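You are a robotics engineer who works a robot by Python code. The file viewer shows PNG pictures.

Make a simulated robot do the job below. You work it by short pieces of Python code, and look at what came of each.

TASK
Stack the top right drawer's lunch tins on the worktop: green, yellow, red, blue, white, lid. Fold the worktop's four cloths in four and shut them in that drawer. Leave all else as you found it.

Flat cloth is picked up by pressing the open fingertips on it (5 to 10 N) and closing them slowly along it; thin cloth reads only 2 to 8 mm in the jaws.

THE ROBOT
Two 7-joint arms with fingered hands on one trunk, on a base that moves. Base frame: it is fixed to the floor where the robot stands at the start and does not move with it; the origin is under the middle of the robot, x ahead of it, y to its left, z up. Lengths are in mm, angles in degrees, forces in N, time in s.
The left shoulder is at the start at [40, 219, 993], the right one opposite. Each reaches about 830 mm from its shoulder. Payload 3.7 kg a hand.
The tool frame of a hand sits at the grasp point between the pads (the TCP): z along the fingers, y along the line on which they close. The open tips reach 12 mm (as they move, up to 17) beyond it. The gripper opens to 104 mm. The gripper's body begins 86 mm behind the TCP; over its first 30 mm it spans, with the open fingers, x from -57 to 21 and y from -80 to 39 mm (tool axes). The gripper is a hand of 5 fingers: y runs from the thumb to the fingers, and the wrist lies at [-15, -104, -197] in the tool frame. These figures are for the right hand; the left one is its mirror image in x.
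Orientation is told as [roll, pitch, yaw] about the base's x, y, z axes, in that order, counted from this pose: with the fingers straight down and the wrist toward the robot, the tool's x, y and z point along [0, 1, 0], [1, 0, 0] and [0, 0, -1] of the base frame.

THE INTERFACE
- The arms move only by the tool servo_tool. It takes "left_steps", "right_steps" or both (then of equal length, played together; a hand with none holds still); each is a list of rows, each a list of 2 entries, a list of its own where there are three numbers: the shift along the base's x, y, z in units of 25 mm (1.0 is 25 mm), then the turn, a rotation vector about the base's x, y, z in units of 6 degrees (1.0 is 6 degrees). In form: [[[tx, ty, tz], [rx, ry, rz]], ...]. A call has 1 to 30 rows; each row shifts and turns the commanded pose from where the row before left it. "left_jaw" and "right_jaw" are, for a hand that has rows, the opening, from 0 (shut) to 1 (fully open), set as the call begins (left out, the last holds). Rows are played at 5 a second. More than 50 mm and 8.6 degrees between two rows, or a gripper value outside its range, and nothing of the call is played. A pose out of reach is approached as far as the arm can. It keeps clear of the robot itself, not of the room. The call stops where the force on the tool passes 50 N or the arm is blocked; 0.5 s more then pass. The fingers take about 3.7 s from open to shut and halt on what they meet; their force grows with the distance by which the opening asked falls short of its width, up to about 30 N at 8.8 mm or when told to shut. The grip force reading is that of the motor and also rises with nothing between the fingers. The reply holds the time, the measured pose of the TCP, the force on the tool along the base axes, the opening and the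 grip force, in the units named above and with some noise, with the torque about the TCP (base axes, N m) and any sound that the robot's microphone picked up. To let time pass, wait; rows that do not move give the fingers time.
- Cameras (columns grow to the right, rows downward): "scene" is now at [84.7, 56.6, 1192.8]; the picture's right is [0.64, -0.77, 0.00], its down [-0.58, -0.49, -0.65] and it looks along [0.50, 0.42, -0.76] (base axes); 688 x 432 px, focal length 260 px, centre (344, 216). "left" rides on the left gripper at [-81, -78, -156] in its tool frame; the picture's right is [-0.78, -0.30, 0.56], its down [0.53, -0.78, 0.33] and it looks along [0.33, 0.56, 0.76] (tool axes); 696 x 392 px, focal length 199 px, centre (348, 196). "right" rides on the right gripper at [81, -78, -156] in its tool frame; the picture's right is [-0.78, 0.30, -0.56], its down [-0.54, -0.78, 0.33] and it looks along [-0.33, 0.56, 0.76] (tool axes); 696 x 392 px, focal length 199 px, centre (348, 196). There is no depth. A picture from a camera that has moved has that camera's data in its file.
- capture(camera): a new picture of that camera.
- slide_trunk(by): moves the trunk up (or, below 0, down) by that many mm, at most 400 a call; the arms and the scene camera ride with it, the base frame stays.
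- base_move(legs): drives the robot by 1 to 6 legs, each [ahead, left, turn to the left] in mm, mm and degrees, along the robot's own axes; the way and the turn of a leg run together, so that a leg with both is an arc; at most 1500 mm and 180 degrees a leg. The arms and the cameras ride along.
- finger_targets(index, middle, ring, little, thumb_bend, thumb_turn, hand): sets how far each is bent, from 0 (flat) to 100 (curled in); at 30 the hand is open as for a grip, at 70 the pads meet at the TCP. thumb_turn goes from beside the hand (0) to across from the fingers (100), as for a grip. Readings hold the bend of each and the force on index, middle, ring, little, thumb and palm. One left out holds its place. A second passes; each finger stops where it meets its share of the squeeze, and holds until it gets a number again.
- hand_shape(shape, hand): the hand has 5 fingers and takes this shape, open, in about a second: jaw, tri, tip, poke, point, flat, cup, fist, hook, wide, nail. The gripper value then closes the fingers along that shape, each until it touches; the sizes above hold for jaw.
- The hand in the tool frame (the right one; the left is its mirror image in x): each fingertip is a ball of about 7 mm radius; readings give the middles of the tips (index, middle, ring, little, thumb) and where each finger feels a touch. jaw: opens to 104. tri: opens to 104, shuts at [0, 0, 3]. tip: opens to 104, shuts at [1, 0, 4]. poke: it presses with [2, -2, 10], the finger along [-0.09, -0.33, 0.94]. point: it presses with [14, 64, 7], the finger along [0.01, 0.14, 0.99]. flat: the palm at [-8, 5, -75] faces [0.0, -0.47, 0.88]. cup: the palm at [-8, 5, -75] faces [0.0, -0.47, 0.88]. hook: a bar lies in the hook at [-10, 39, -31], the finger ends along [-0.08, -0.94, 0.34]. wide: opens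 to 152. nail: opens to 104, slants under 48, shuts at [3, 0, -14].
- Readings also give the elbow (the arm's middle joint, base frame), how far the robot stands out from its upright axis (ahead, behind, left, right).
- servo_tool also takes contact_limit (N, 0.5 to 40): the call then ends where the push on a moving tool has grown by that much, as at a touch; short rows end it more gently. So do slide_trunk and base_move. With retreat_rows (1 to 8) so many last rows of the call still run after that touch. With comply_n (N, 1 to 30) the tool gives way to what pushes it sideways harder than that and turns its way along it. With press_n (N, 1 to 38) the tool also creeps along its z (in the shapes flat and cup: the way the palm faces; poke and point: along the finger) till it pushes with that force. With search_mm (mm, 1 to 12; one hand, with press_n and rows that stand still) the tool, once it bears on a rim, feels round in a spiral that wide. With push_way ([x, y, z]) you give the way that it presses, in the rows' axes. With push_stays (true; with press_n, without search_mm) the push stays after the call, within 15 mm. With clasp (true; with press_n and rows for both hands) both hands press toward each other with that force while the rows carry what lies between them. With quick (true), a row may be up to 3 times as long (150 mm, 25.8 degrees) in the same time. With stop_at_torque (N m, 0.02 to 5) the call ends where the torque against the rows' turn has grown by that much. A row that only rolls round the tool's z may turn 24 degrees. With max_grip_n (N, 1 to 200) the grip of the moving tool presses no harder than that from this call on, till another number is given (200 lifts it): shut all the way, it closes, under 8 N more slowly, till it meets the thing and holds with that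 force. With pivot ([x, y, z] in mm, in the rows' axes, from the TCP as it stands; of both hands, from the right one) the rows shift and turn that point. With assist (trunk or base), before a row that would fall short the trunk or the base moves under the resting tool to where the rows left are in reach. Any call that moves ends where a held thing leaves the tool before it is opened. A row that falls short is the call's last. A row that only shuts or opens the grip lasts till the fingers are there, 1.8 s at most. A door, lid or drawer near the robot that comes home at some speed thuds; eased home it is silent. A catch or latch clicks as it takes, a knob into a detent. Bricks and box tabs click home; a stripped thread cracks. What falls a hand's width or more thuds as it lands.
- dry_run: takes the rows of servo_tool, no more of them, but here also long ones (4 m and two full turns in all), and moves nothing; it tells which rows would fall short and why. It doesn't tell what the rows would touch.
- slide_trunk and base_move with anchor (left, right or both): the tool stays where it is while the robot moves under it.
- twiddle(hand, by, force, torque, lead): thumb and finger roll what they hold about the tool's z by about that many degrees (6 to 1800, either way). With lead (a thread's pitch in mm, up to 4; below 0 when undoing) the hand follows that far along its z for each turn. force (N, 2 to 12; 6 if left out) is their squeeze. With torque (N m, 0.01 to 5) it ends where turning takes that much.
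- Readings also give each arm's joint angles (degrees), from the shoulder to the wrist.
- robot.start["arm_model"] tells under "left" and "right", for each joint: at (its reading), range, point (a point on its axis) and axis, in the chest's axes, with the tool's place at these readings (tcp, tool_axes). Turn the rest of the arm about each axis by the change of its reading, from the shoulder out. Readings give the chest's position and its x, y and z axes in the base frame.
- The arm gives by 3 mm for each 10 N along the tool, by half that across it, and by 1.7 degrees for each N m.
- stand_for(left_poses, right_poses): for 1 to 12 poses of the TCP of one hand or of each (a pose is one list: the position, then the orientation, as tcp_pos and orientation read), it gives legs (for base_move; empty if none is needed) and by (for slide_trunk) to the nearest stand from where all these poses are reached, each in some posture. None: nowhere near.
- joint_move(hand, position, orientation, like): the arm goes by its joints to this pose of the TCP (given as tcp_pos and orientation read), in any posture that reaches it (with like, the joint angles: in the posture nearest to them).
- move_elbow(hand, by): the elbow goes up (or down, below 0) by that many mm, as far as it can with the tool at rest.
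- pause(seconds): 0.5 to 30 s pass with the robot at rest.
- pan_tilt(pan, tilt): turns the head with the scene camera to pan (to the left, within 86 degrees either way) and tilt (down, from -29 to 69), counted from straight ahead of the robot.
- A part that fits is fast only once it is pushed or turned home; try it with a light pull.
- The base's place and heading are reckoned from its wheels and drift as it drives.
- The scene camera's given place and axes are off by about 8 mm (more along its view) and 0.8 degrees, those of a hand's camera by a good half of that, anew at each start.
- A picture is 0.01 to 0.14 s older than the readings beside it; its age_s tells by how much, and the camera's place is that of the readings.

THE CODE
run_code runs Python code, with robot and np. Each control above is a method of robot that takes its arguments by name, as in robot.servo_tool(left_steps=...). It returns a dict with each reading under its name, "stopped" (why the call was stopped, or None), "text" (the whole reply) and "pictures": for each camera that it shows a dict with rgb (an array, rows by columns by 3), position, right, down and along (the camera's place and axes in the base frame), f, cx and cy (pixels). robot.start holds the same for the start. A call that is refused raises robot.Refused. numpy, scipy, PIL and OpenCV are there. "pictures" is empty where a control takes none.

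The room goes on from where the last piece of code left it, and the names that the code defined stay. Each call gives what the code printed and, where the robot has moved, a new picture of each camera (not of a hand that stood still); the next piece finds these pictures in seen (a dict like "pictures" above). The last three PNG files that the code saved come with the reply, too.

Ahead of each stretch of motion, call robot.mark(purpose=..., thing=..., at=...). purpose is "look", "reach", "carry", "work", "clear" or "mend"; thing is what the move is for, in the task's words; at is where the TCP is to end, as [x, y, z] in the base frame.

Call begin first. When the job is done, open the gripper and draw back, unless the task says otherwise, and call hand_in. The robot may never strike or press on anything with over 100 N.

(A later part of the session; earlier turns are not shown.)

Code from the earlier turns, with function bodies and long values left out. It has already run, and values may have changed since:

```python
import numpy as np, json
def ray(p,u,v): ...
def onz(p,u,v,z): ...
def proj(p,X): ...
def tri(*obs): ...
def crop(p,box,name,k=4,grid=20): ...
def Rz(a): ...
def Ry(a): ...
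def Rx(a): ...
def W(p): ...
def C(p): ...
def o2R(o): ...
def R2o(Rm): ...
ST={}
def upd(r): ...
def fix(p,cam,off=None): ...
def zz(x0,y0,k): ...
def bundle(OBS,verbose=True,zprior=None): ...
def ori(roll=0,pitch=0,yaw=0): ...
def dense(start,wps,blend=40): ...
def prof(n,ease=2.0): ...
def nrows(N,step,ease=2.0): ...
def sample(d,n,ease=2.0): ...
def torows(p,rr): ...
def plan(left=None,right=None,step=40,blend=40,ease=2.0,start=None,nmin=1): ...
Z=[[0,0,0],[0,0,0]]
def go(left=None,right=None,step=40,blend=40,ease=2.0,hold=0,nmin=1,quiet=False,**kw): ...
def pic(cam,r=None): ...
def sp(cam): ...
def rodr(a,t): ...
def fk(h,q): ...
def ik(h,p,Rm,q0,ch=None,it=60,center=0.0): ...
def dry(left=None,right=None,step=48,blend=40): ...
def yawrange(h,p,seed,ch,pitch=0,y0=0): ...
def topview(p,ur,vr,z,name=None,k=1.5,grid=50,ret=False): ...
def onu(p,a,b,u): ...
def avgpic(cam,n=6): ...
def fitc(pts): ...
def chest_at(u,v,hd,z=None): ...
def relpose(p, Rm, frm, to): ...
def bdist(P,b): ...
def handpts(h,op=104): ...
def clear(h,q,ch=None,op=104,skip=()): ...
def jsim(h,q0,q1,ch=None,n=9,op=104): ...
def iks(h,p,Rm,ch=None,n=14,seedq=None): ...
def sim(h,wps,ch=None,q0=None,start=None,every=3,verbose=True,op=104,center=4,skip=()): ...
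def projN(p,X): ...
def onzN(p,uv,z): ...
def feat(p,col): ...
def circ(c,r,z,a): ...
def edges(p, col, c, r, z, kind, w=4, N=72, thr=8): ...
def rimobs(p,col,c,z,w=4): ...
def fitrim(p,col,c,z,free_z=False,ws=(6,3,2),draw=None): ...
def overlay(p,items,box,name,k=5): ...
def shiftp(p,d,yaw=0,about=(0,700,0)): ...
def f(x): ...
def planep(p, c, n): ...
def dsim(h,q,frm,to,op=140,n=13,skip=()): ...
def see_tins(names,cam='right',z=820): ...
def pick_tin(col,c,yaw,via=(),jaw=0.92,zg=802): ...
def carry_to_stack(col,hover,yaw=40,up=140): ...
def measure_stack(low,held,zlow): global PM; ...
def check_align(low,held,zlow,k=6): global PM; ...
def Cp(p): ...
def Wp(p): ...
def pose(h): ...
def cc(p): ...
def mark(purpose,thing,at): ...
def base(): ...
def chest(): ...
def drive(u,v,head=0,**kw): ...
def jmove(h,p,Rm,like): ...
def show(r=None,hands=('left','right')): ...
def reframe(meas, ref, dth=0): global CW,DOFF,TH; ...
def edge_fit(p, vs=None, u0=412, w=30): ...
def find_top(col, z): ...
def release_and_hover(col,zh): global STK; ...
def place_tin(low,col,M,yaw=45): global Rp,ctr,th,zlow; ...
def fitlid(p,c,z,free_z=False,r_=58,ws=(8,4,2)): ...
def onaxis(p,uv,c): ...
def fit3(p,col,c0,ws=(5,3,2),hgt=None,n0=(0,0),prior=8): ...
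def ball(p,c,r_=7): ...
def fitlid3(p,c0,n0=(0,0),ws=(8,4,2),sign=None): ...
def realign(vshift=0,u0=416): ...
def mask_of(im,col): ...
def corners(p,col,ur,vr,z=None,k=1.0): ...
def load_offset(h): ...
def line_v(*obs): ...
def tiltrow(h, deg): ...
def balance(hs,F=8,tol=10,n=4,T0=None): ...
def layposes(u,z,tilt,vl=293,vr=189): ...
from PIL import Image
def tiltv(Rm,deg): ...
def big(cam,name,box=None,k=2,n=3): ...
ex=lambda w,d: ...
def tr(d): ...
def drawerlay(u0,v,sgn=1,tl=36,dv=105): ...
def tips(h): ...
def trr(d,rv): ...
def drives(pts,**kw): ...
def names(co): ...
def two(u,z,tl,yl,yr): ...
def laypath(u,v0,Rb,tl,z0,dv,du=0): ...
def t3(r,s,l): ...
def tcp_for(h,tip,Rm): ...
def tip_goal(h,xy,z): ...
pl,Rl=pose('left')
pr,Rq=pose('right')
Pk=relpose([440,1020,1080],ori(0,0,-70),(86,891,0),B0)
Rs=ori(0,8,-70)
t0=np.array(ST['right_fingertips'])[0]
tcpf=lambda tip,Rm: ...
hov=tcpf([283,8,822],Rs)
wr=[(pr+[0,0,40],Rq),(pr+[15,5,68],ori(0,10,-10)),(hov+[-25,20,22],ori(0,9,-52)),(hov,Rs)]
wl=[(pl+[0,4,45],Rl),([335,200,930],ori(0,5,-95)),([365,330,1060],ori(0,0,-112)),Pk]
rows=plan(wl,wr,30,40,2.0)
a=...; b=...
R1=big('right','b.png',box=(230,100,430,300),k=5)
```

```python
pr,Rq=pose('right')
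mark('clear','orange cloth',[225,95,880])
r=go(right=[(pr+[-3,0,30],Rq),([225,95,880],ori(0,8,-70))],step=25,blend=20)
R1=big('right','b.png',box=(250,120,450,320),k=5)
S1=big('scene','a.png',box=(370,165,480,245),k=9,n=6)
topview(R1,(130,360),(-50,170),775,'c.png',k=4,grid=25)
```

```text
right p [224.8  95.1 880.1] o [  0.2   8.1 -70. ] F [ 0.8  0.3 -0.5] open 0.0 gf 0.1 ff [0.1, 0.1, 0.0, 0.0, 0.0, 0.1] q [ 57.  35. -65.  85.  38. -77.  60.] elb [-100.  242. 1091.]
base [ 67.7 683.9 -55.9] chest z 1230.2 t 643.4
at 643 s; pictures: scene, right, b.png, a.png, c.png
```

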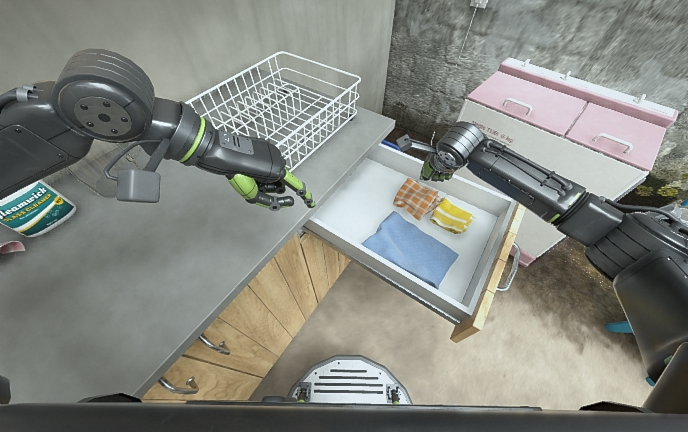

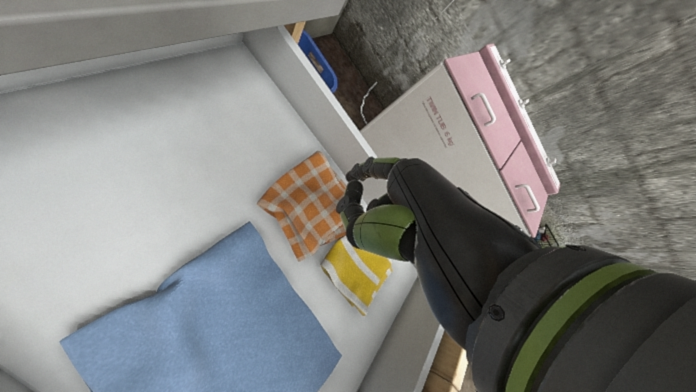

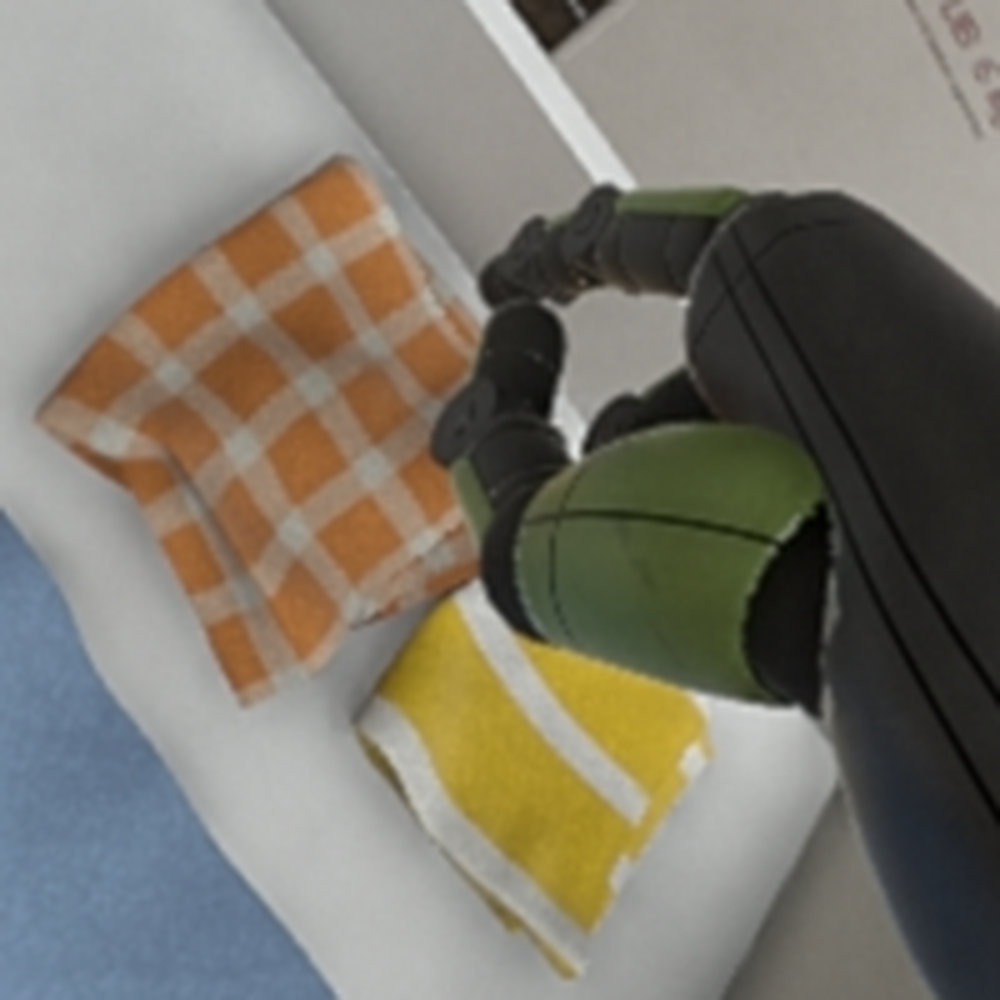

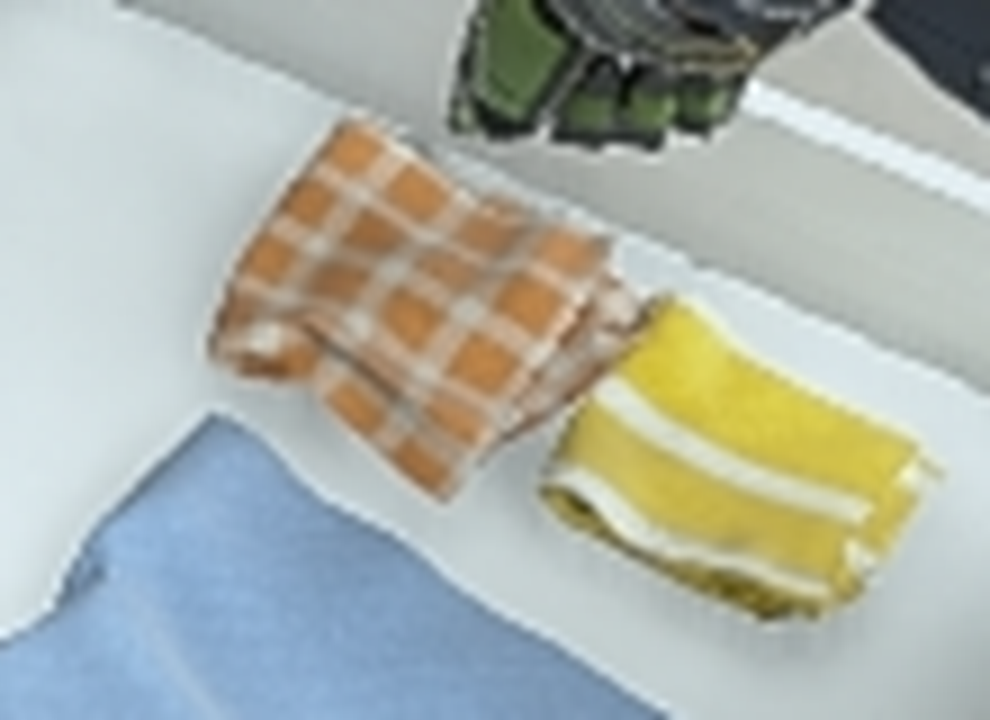

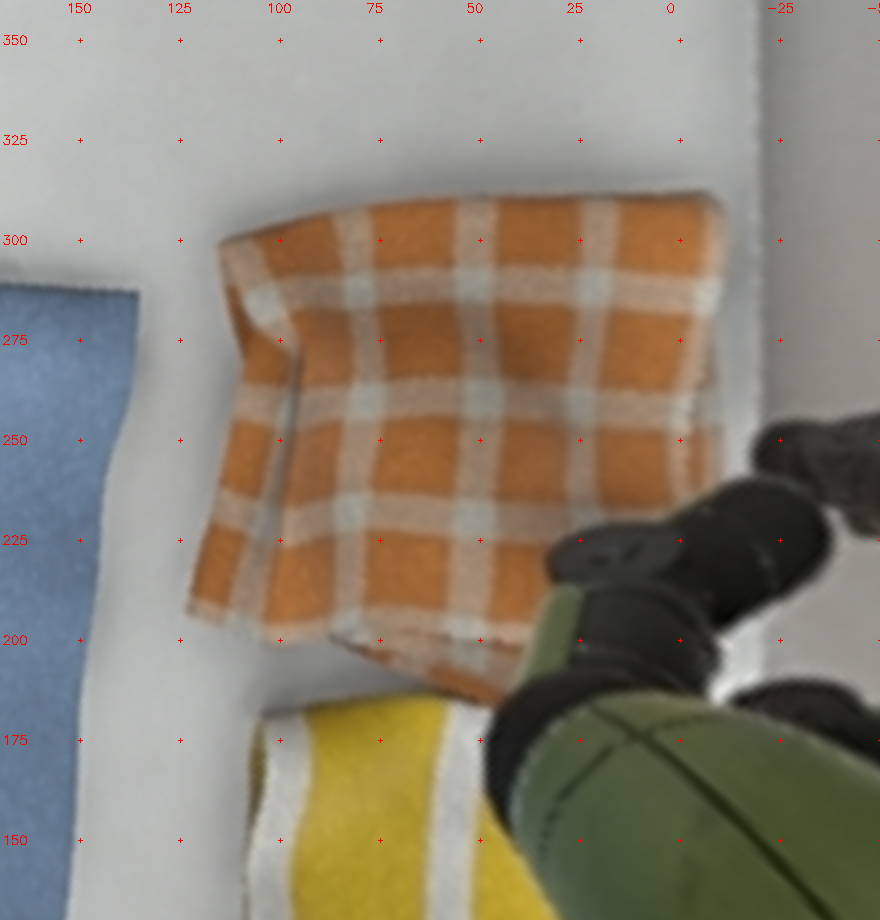

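```python
B0=base();st=(122,800,-20)
Pr=relpose([430,570,1080],ori(0,0,-10),st,B0);print(Pr[0],R2o(Pr[1]))
e,cl,qr=sim('right',[([228,130,960],ori(0,5,-62)),Pr],op=96);print(e,cl)
print(dsim('right',qr,B0,st),dsim('left',np.array(ST['left_joint angles']),B0,st))
Pl=relpose(*pose('left'),B0,st);print(Pl[0],R2o(Pl[1]))
for yaw in(-10,-30,-60):
    print(yaw,sim('left',[([700,900,1030],ori(0,0,(yaw-90)/2)),([885,925,975],ori(0,0,yaw)),([885,925,930],ori(0,0,yaw))],ch=chest_at(*st),start=Pl,verbose=False,skip=('counter',),op=50))
print({k:v for k,v in ST.items() if 'stand' in k or 'out' in k})
```

```text
[ 182.4  317.  1080. ] [  0.    0.  -45.9]
0 [225.  95. 880.] q [ 57.  35. -65.  85.  38. -77.  61.] err 0 0 elb [ -99.  239. 1090.] (32, 'dright', 'tip')
3 [226. 133. 955.] q [ 62.  40. -65. 101.  42. -84.  60.] err 0 0 elb [-117.  228. 1117.] (108, 'dright', 'tip')
6 [ 211.  199. 1004.] q [ 66.  44. -65. 118.  46. -91.  65.] err 0 0 elb [-136.  223. 1138.] (159, 'dleft', 'tip')
9 [ 194.  270. 1050.] q [ 73.  45. -66. 133.  53. -97.  72.] err 0 0 elb [-137.  216. 1166.] (180, 'dleft', 'tip')
11 [ 182.  317. 1080.] q [  80.   43.  -67.  141.   60. -101.   78.] err 0 0 elb [-124.  210. 1194.] (208, 'dleft', 'tip')
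0 (80, 'dright', 'tip', 2)
(106, 'rack', 'tip', np.float64(0.75)) (95, 'stack', 'upper', np.float64(1.0))
[ 498.4  801.3 1078.6] [  0.    0.2 -90.2]
-10 (0, (64, 'stack', 'upper', 5), array([ 69.9,  41. , -70.1,  54.1,  58.5, -52.2,  26.8]))
-30 (0, (60, 'wallB', 'fing', 16), array([ 70. ,  40.1, -66.9,  45.7,  77.9, -49.7,  -9.1]))
-60 (12, (68, 'wallB', 'fing', 15), array([ 77.4,  24.7, -51.4,   6. ,  90.9, -66. , -70.4]))
{'stands out': [650.0, 290.0, 560.0, 470.0], "right joints allow a turn about the tool's z of": [90.0, -100.0], "left joints allow a turn about the tool's z of": [190.0, -40.0], 'right hand out of reach, approached as far as the arm can': 'row 8 (row 8: the arm is stretched; short by 5.0 mm and 0.0 degrees)'}
at 643 s; pictures: none, as the robot has not moved
```

```python
Pr=relpose([465,525,1075],ori(0,-10,-20),st,B0);print(Pr[0],R2o(Pr[1]))
wr=[([222,135,965],ori(0,2,-64)),Pr]
e,cl,qr=sim('right',wr,op=96,verbose=False);print(e,cl,qr,dsim('right',qr,B0,st))
mark('clear','orange cloth',Pr[0])
r=go(right=wr)
mark('reach','pink cloth',[880,925,935])
upd(robot.hand_shape(shape='jaw',hand='right'));upd(robot.hand_shape(shape='jaw',hand='left'))
r=drive(*st);show(r)
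```

```text
[ 184.3  260.  1075. ] [ -0.  -10.  -55.9]
0 (84, 'dright', 'tip', 2) [  72.8   46.5  -66.1  140.6   42.5 -102.3   79.1] (65, 'rack', 'tip', np.float64(0.83))
right p [ 184.9  259.8 1075.8] o [ -0.1 -10.2 -55.9] F [-0.1  0.1 -0.1] open 0.0 gf 0.1 ff [0.0, 0.1, 0.0, 0.1, 0.1, 0.1] q [  66.   44.  -59.  141.   40. -106.   75.] elb [-140.  225. 1146.]
base [ 67.7 683.9 -55.9] chest z 1230.8 t 645.7
left p [ 496.9  793.6 1078.9] o [ -0.1   0.4 -91.1] F [ 0.5 -0.   0.1] open 101.1 gf 0.0 ff [0.0, 0.0, 0.0, 0.0, 0.1, 0.0] q [ 77.  61. -65. 131.  95. -68.  -1.] elb [ 491. 1179. 1202.]
right p [ 459.5  517.8 1075.1] o [ -0.1 -10.1 -20.9] F [-0.2  0.1 -0.1] open 101.5 gf 0.1 ff [0.0, 0.1, 0.0, 0.0, 0.0, 0.0] q [  66.   45.  -59.  141.   40. -105.   75.] elb [ 213.  303. 1145.]
base [122.4 798.8 -20.9] chest z 1230.9 t 650.4
at 650 s; pictures: scene, right, left
```

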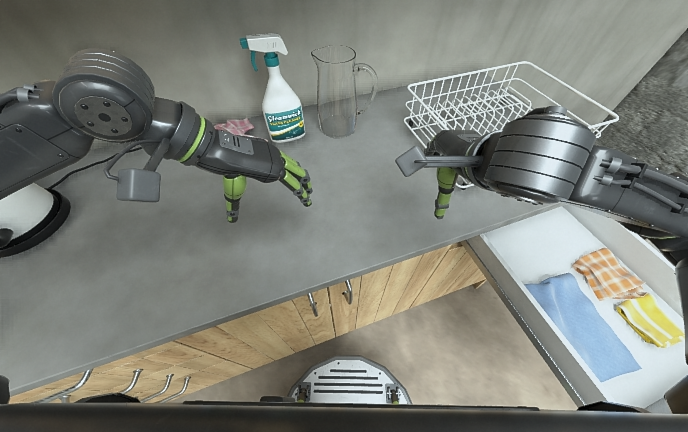

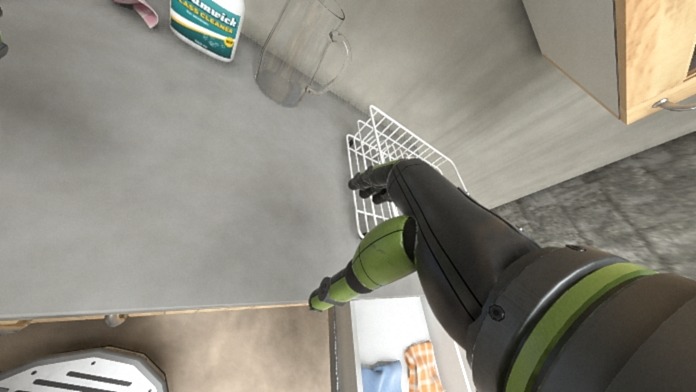

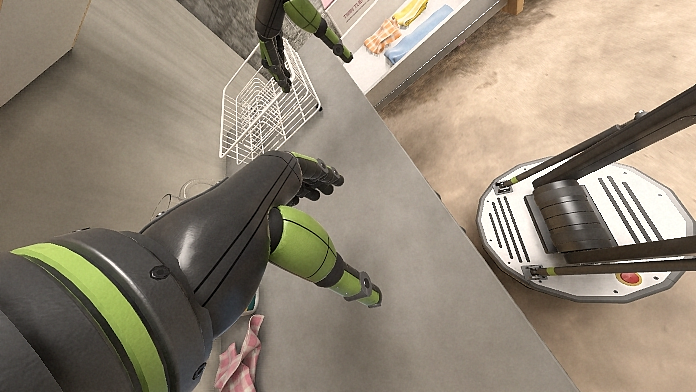

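```python
realign()
L0=big('left','x.png')
wl=[([620,880,1055],ori(0,-3,-55)),([770,935,1010],ori(0,-5,-20))]
print(sim('left',wl,verbose=False,op=60))
mark('reach','pink cloth',[770,935,1010])
r=go(left=wl,left_jaw=0.5)
L1=big('left','b.png',k=2)
S1=big('scene','a.png',box=(160,80,320,190),k=7,n=6)
topview(L1,(780,1040),(720,1020),916,'c.png',k=3.5,grid=25)
```

```text
realigned du -0.2 deg 0.44 56 88 base [122.2 796.5 -20.5]
(0, (51, 'stack', 'upper', 8), array([ 67.4,  67.1, -67.3,  99.7,  57.7, -57.8,  37.6]))
left p [ 770.9  934.8 1009.3] o [  0.   -5.  -20.1] F [ 0.2 -0.3  0.4] open 51.7 gf 0.0 ff [0.0, 0.0, 0.0, 0.1, 0.1, 0.0] q [ 68.  67. -68. 100.  58. -58.  38.] elb [ 461. 1207. 1187.]
base [122.2 796.5 -20.5] chest z 1230.6 t 653.4
at 653 s; pictures: scene, left, b.png, a.png, c.png
```

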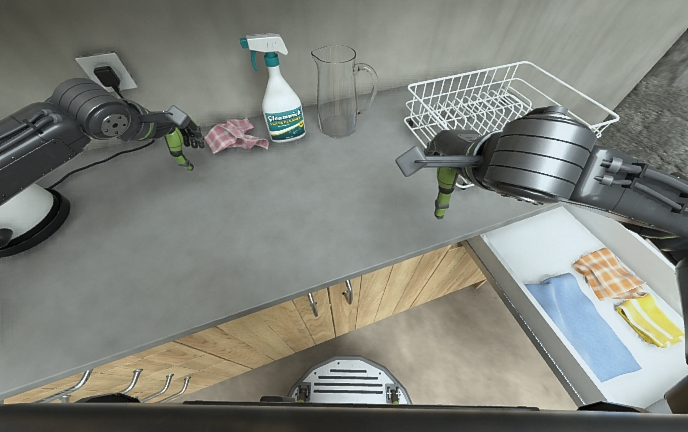

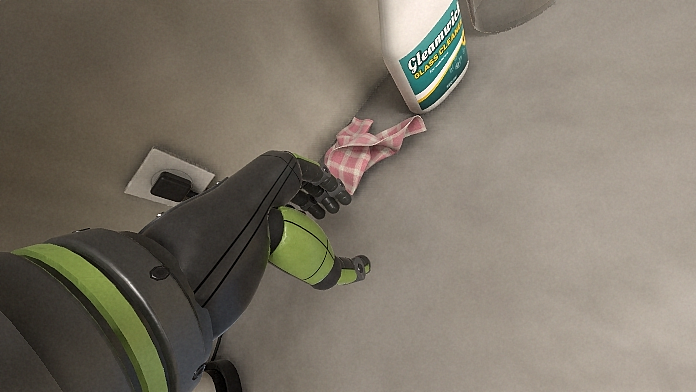

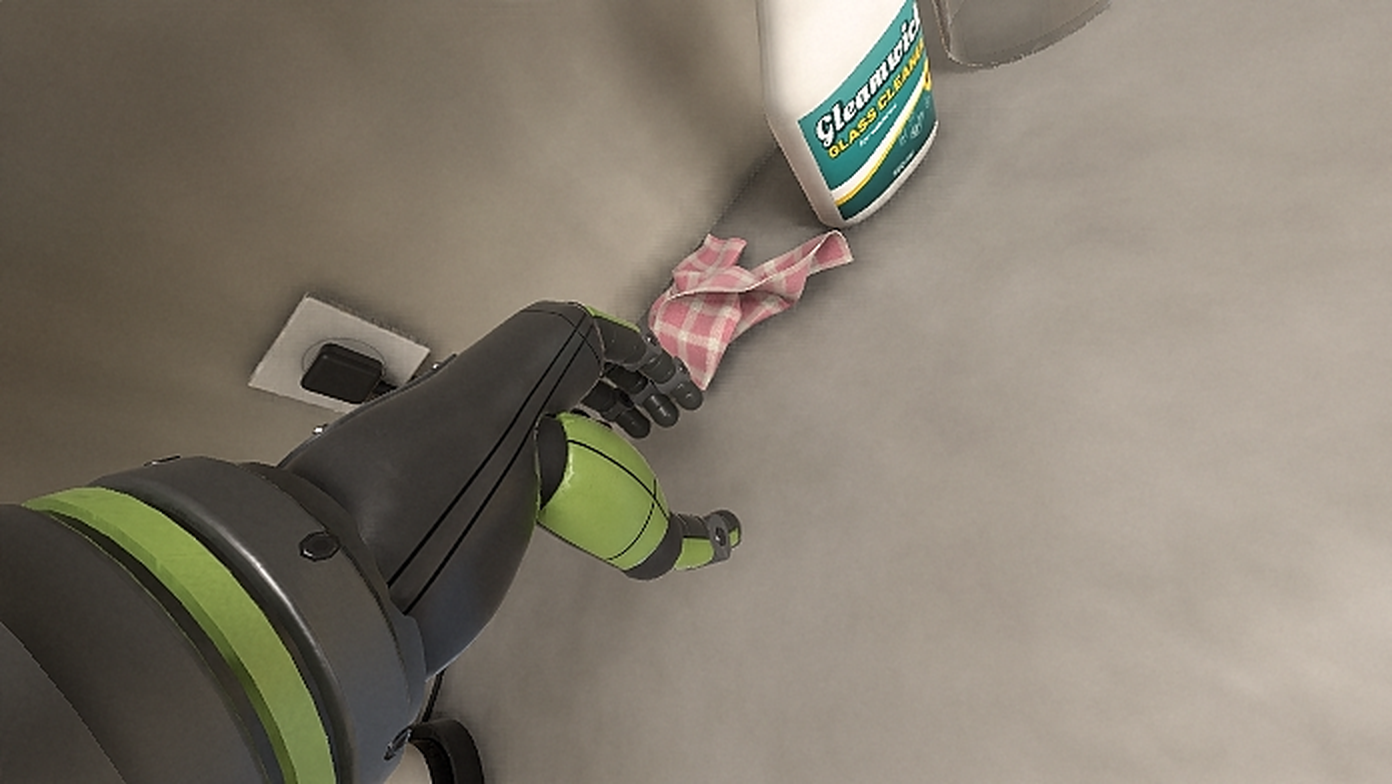

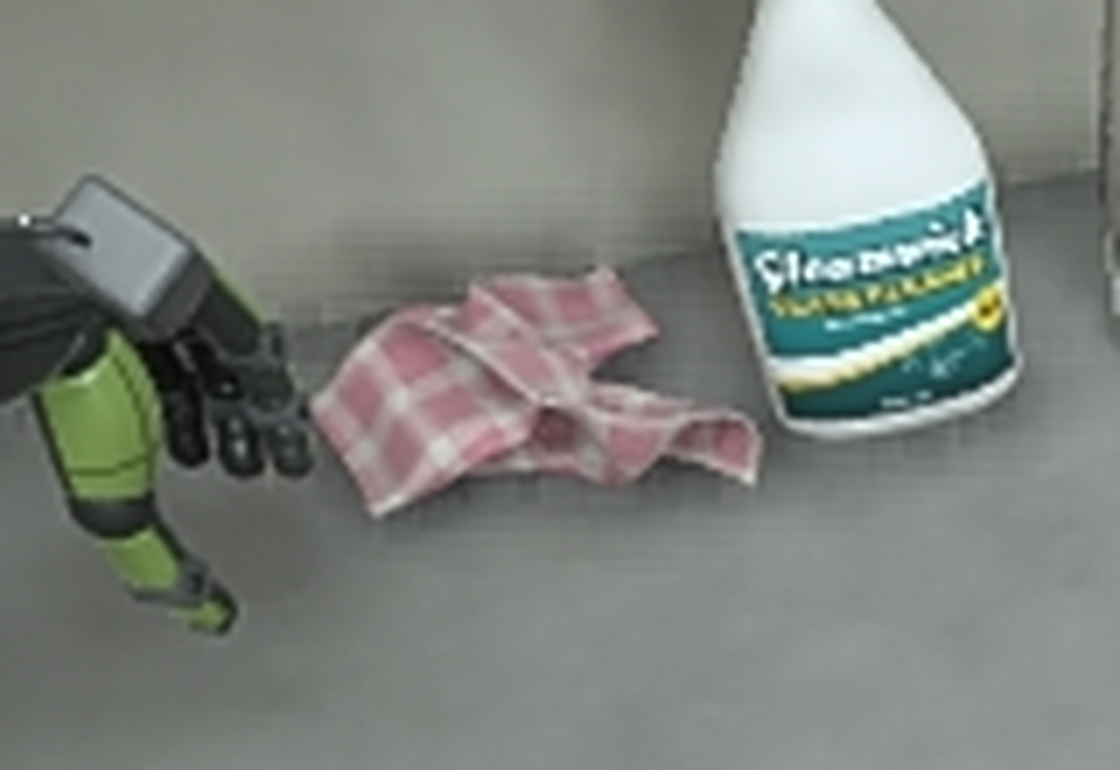

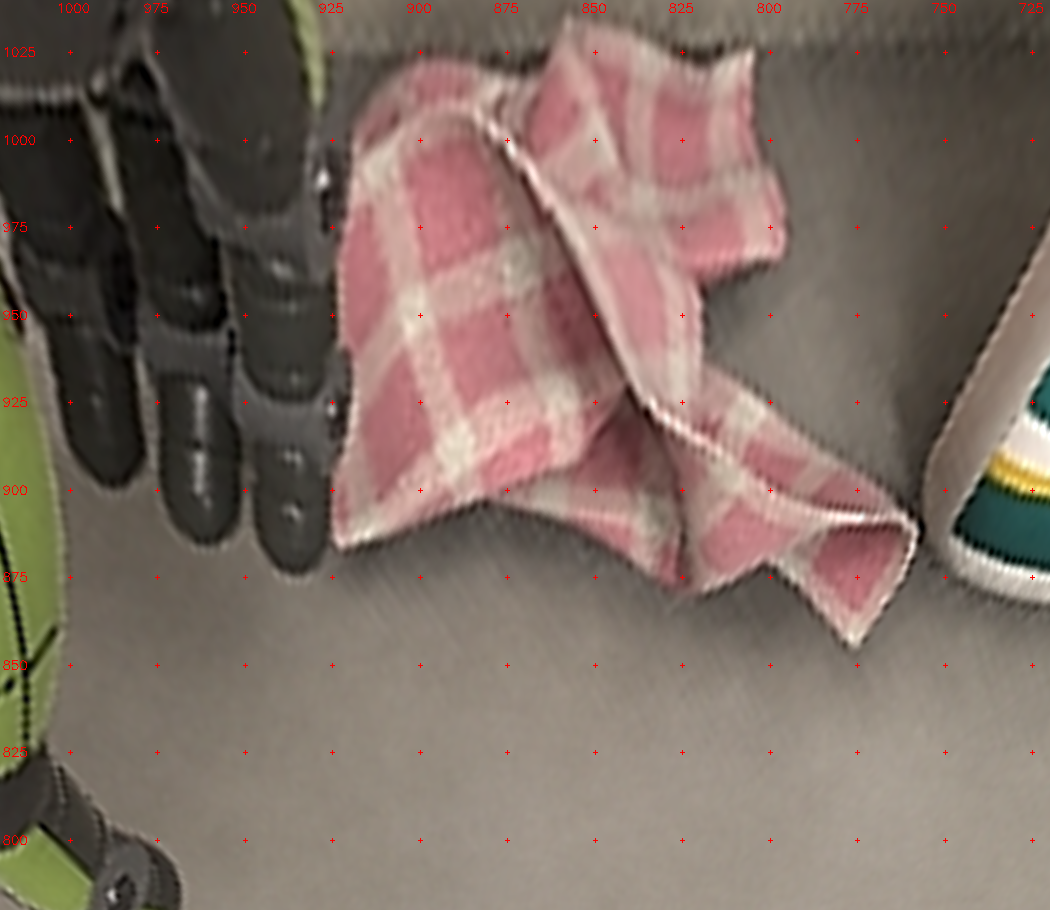

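```python
L1=big('left','b.png',box=(315,100,435,205),k=10,n=12)
Image.fromarray(L0['rgb'][300:392,195:290]).resize((950,920),Image.LANCZOS).save('a.png')
R1=big('right','c.png',box=(100,0,200,50),k=10,n=8)
```

```text
at 653 s; pictures: b.png, a.png, c.png
```

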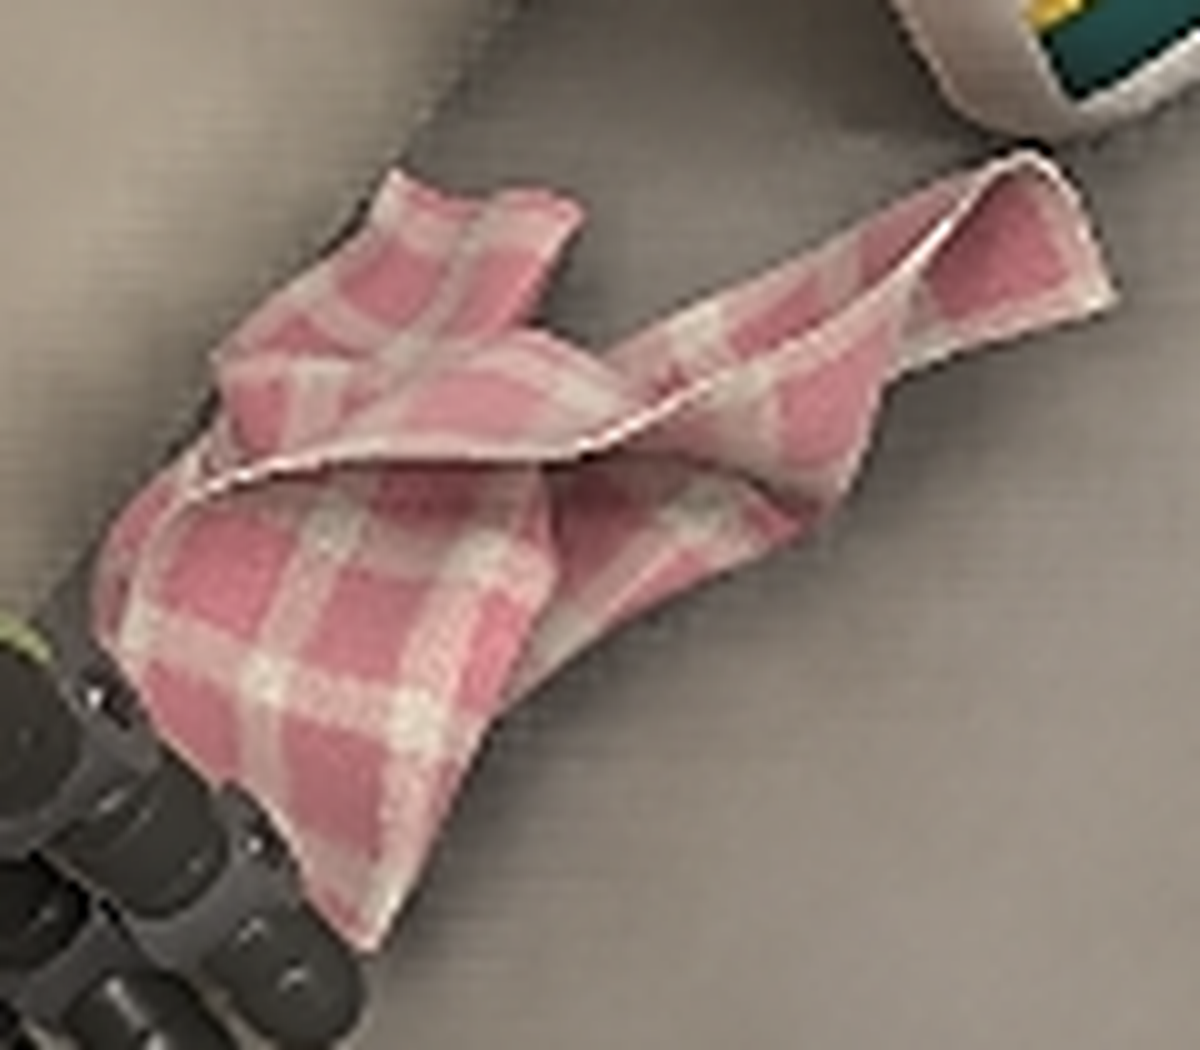

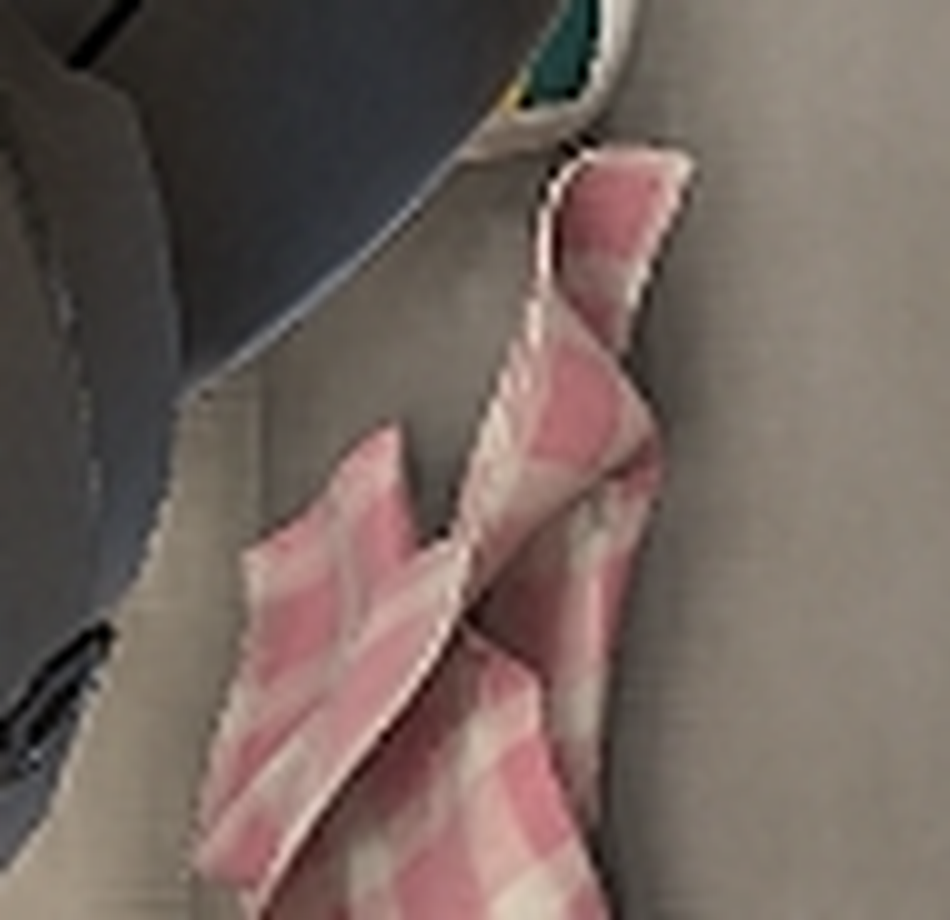

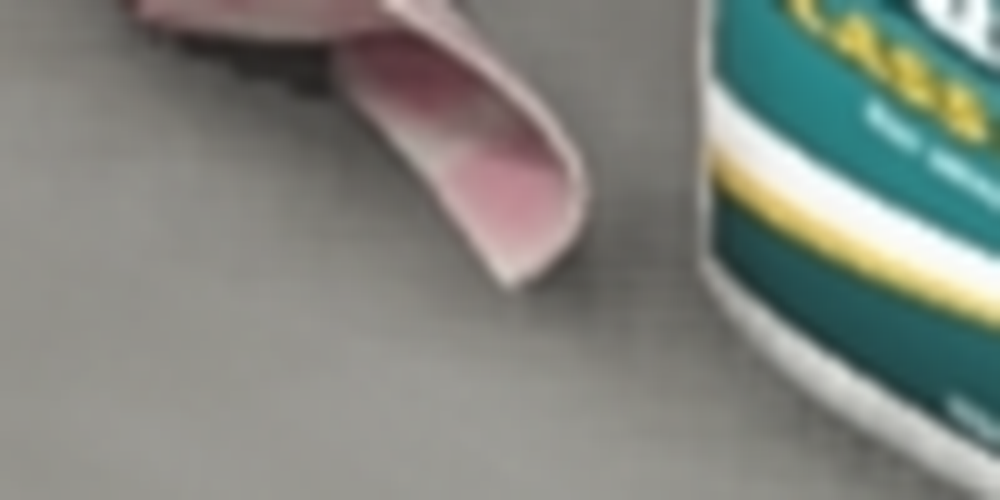

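```python
T,res=tri((L1,315+37.0,100+94.8),(S1,160+375/7,80+518/7));print(T,res)
A,res=tri((L1,315+111.5,100+29.7),(S1,160+752/7,80+485/7),(R1,100+51.2,29));print(A,res)
print(tri((L1,315+58,100+21),(S1,160+660/7,80+330/7)))
print(tri((L1,315+39.5,100+17.5),(S1,160+605/7,80+268/7)))
print(tri((L1,315+56,100+46),(S1,160+545/7,80+402/7)))
Rp=ori(0,-0.5,-25)
G=np.array([T[0]+12,T[1]-12,932])
wl=[(G+[-35,8,48],ori(0,-2,-24)),(G+[-3,0,25],Rp),(G,Rp)]
print(sim('left',wl,op=40,skip=('counter',)))
dry(left=wl)
```

```text
[880.8 924.4 918.9] [1.7 1.7]
[848.3 779.4 919.8] [3.7 1.8 2.1]
(array([959.4, 799.3, 922. ]), array([0.7, 0.7]))
(array([987.7, 814.4, 938.6]), array([1., 1.]))
(array([886. , 846.8, 951.1]), array([1.4, 1.4]))
0 [ 771.  935. 1009.] q [ 68.  67. -68. 100.  58. -57.  38.] err 0 0 elb [ 463. 1206. 1186.] (73, 'stack', 'upper')
3 [845. 922. 983.] q [ 71.  54. -69.  74.  66. -54.  19.] err 0 0 elb [ 506. 1147. 1171.] (96, 'bottle', 'fing')
6 [893. 912. 932.] q [ 70.  40. -68.  48.  72. -49.   1.] err 0 0 elb [ 532. 1080. 1152.] (57, 'wallB', 'fing')
(0, (57, 'wallB', 'fing', 6), array([ 70.2,  40.4, -67.9,  48. ,  72.5, -48.9,   0.9]))
4 rows: every row is in reach
at 653 s; pictures: scene
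```

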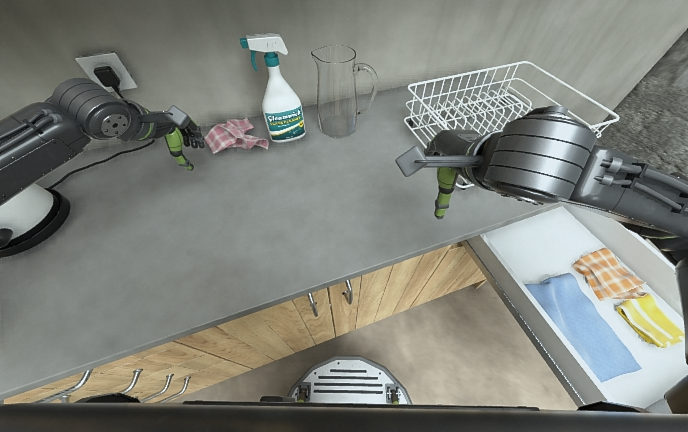

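```python
mark('reach','pink cloth',G)
r=go(left=wl,step=25,blend=20,left_jaw=0.36)
r=robot.servo_tool(left_steps=[Z]*5,press_n=7);show(r,['left']);print(load_offset('left'),tips('left').round())
L2=big('left','b.png',box=(230,60,480,300),k=4)
```

```text
left p [892.5 911.9 931.8] o [  0.   -0.6 -25. ] F [0.3 0.2 0.3] open 35.6 gf 0.1 ff [0.0, 0.0, 0.1, 0.0, 0.1, 0.0] q [ 70.  41. -67.  49.  71. -49.   2.] elb [ 529. 1084. 1151.]
base [122.2 796.5 -20.5] chest z 1230.7 t 655.3
left p [893.4 911.9 924.9] o [ -0.1  -1.1 -24.9] F [ 0.1 -0.   5.9] open 35.8 gf 0.0 ff [0.0, 0.0, 0.1, 0.0, 0.0, 0.0] q [ 69.  40. -66.  48.  71. -48.   1.] elb [ 528. 1082. 1147.]
base [122.2 796.5 -20.5] chest z 1230.7 t 656.8
(np.float64(25.7), np.float64(-15.6)) [[914. 896. 921.]
 [922. 911. 922.]
 [929. 924. 925.]
 [937. 939. 938.]
 [869. 923. 921.]]
at 657 s; pictures: scene, left, b.png
```

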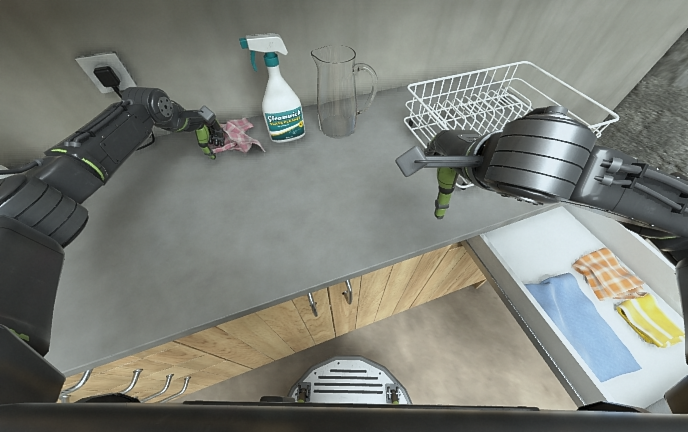

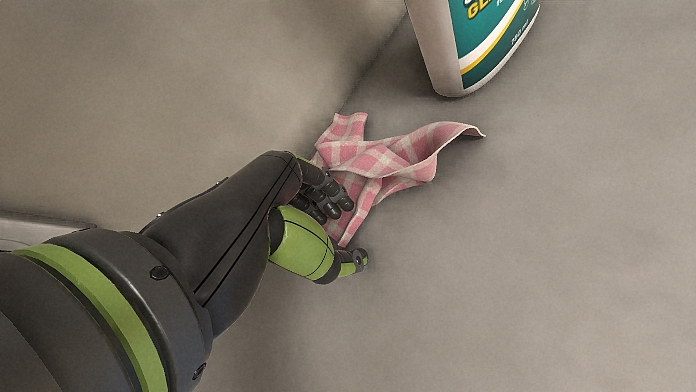

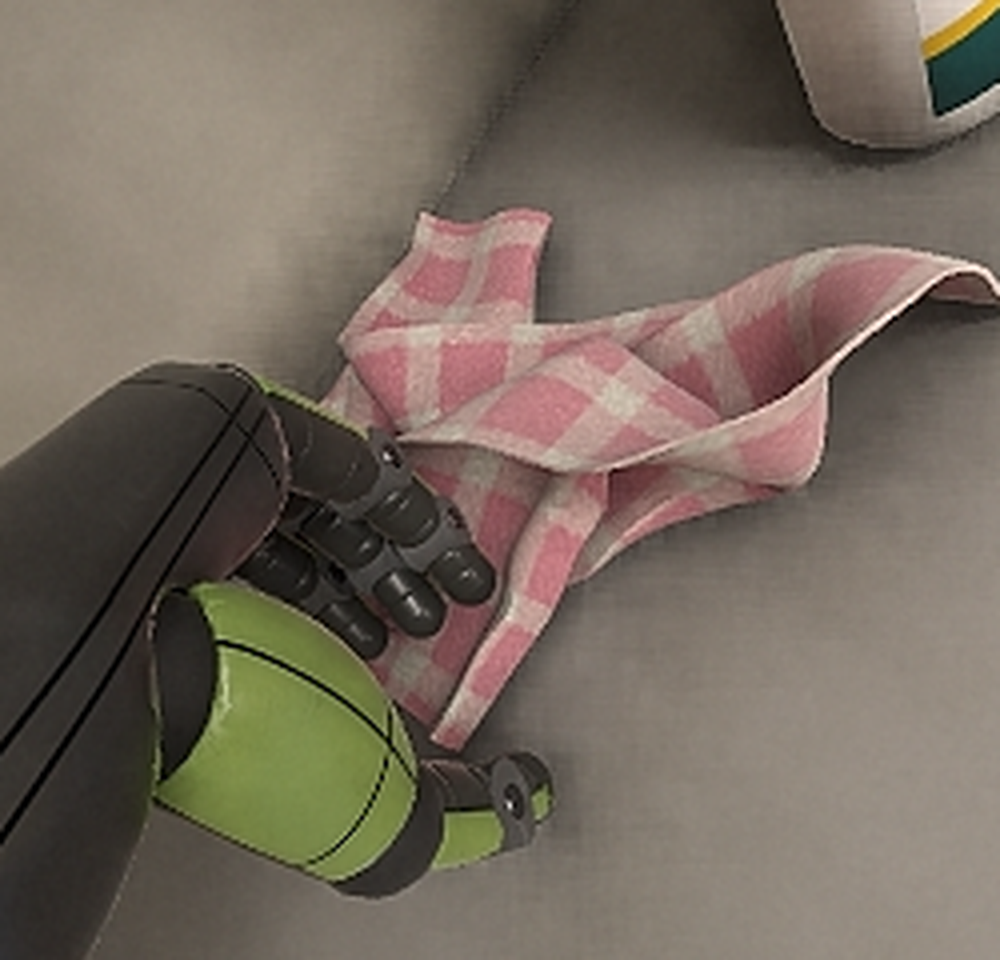

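```python
mark('work','pink cloth',[893,912,925])
r=robot.servo_tool(left_steps=[Z]*9,press_n=7,left_jaw=0);show(r,['left'])
pl,Rl=pose('left')
wl=[(pl+[-8,6,45],Rl),([790,950,1060],ori(0,-8,-20)),([720,930,1125],ori(0,-15,-12))]
print(sim('left',wl,op=10,verbose=False,skip=('counter',)))
mark('carry','pink cloth',wl[-1][0])
r=go(left=wl,step=25)
L2=big('left','b.png',k=2)
S2=big('scene','a.png',box=(100,40,340,240),k=5,n=4)
```

```text
left p [893.2 912.6 925.6] o [ -0.1  -1.  -24.8] F [0.5 0.6 7.2] open 0.0 gf 29.7 ff [0.0, 0.0, 0.1, 0.0, 0.0, 0.0] q [ 69.  40. -66.  48.  71. -48.   1.] elb [ 528. 1081. 1148.]
base [122.2 796.5 -20.5] chest z 1230.7 t 660.4
(0, (60, 'stack', 'upper', 10), array([ 74.2,  73.3, -60. , 119.8,  51.6, -73.4,  55. ]))
left p [ 718.9  929.8 1121.4] o [  0.1 -14.3 -12.2] F [ 0.1 -0.9  0.2] open 1.0 gf 2.9 ff [0.0, 0.0, 0.0, 0.1, 0.1, 0.1] q [ 74.  73. -60. 120.  52. -74.  55.] elb [ 443. 1228. 1211.]
base [122.2 796.5 -20.5] chest z 1230.4 t 663.8
at 664 s; pictures: scene, left, b.png, a.png
```

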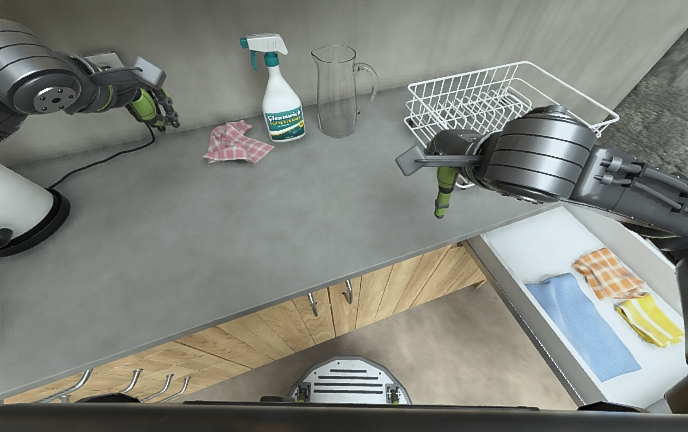

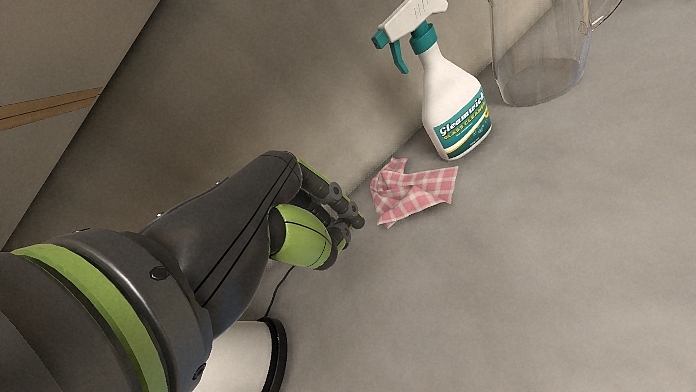

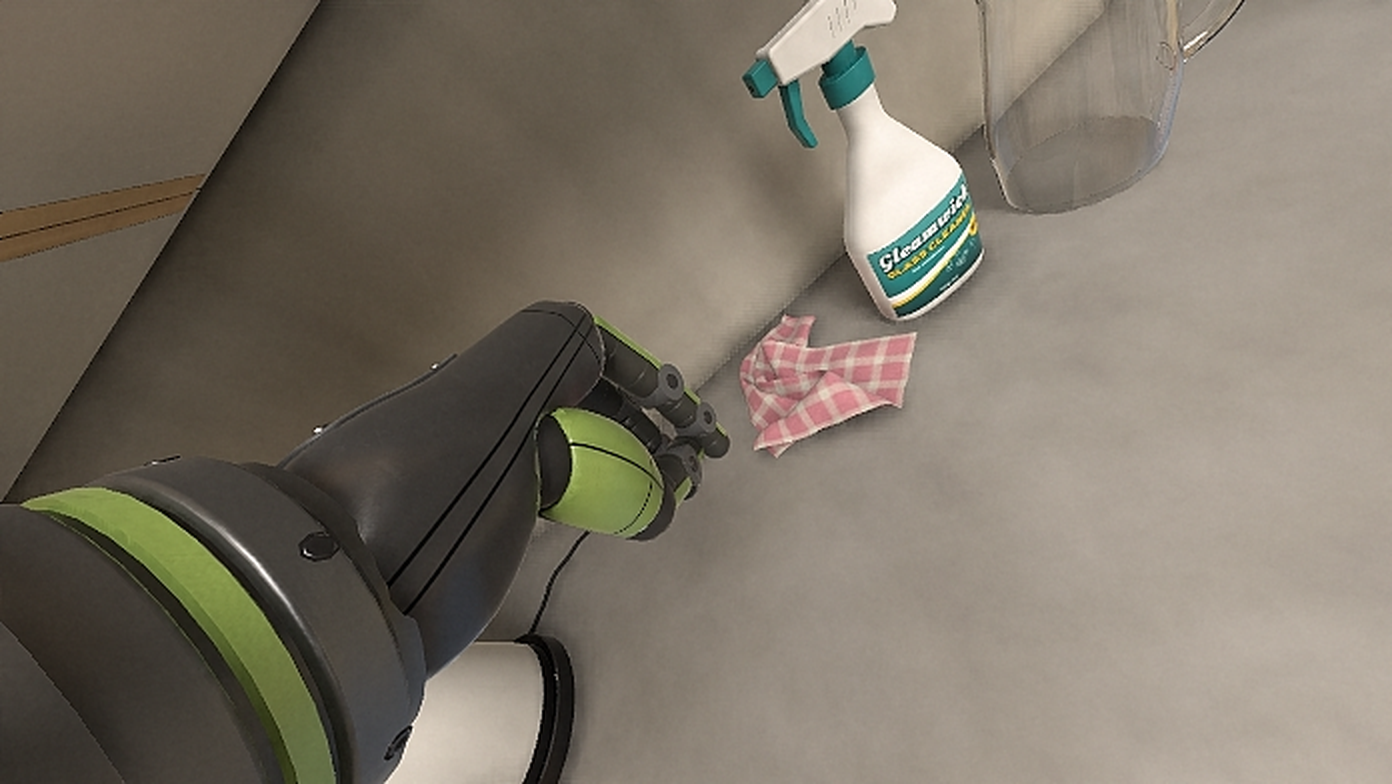

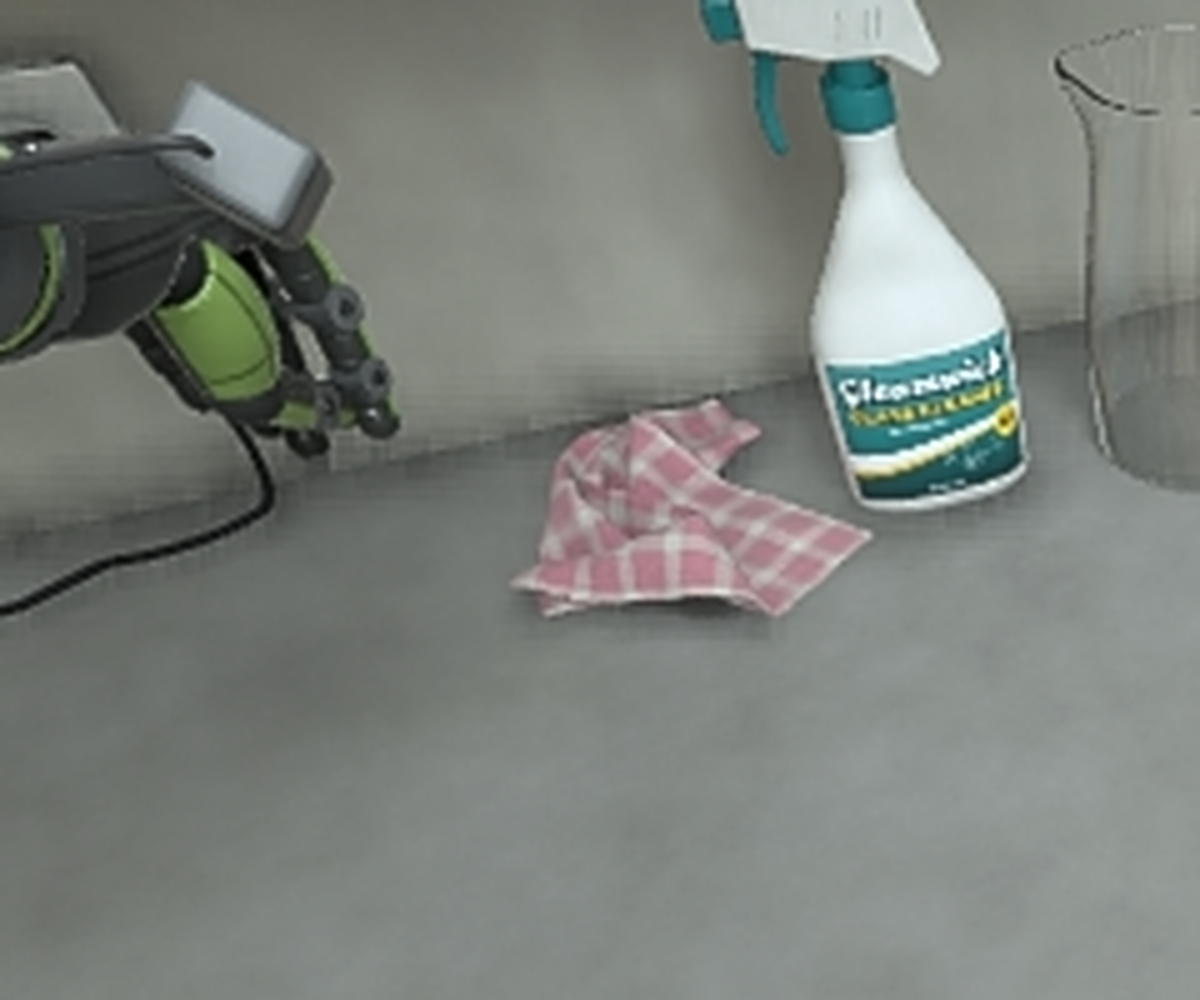

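```python
L2=big('left','b.png',box=(360,145,470,240),k=11,n=12)
S2=big('scene','a.png',box=(195,110,290,175),k=12,n=12)
topview(L2,(780,1040),(720,1000),916,'c.png',k=3.8,grid=25)
```

```text
at 664 s; pictures: b.png, a.png, c.png
```

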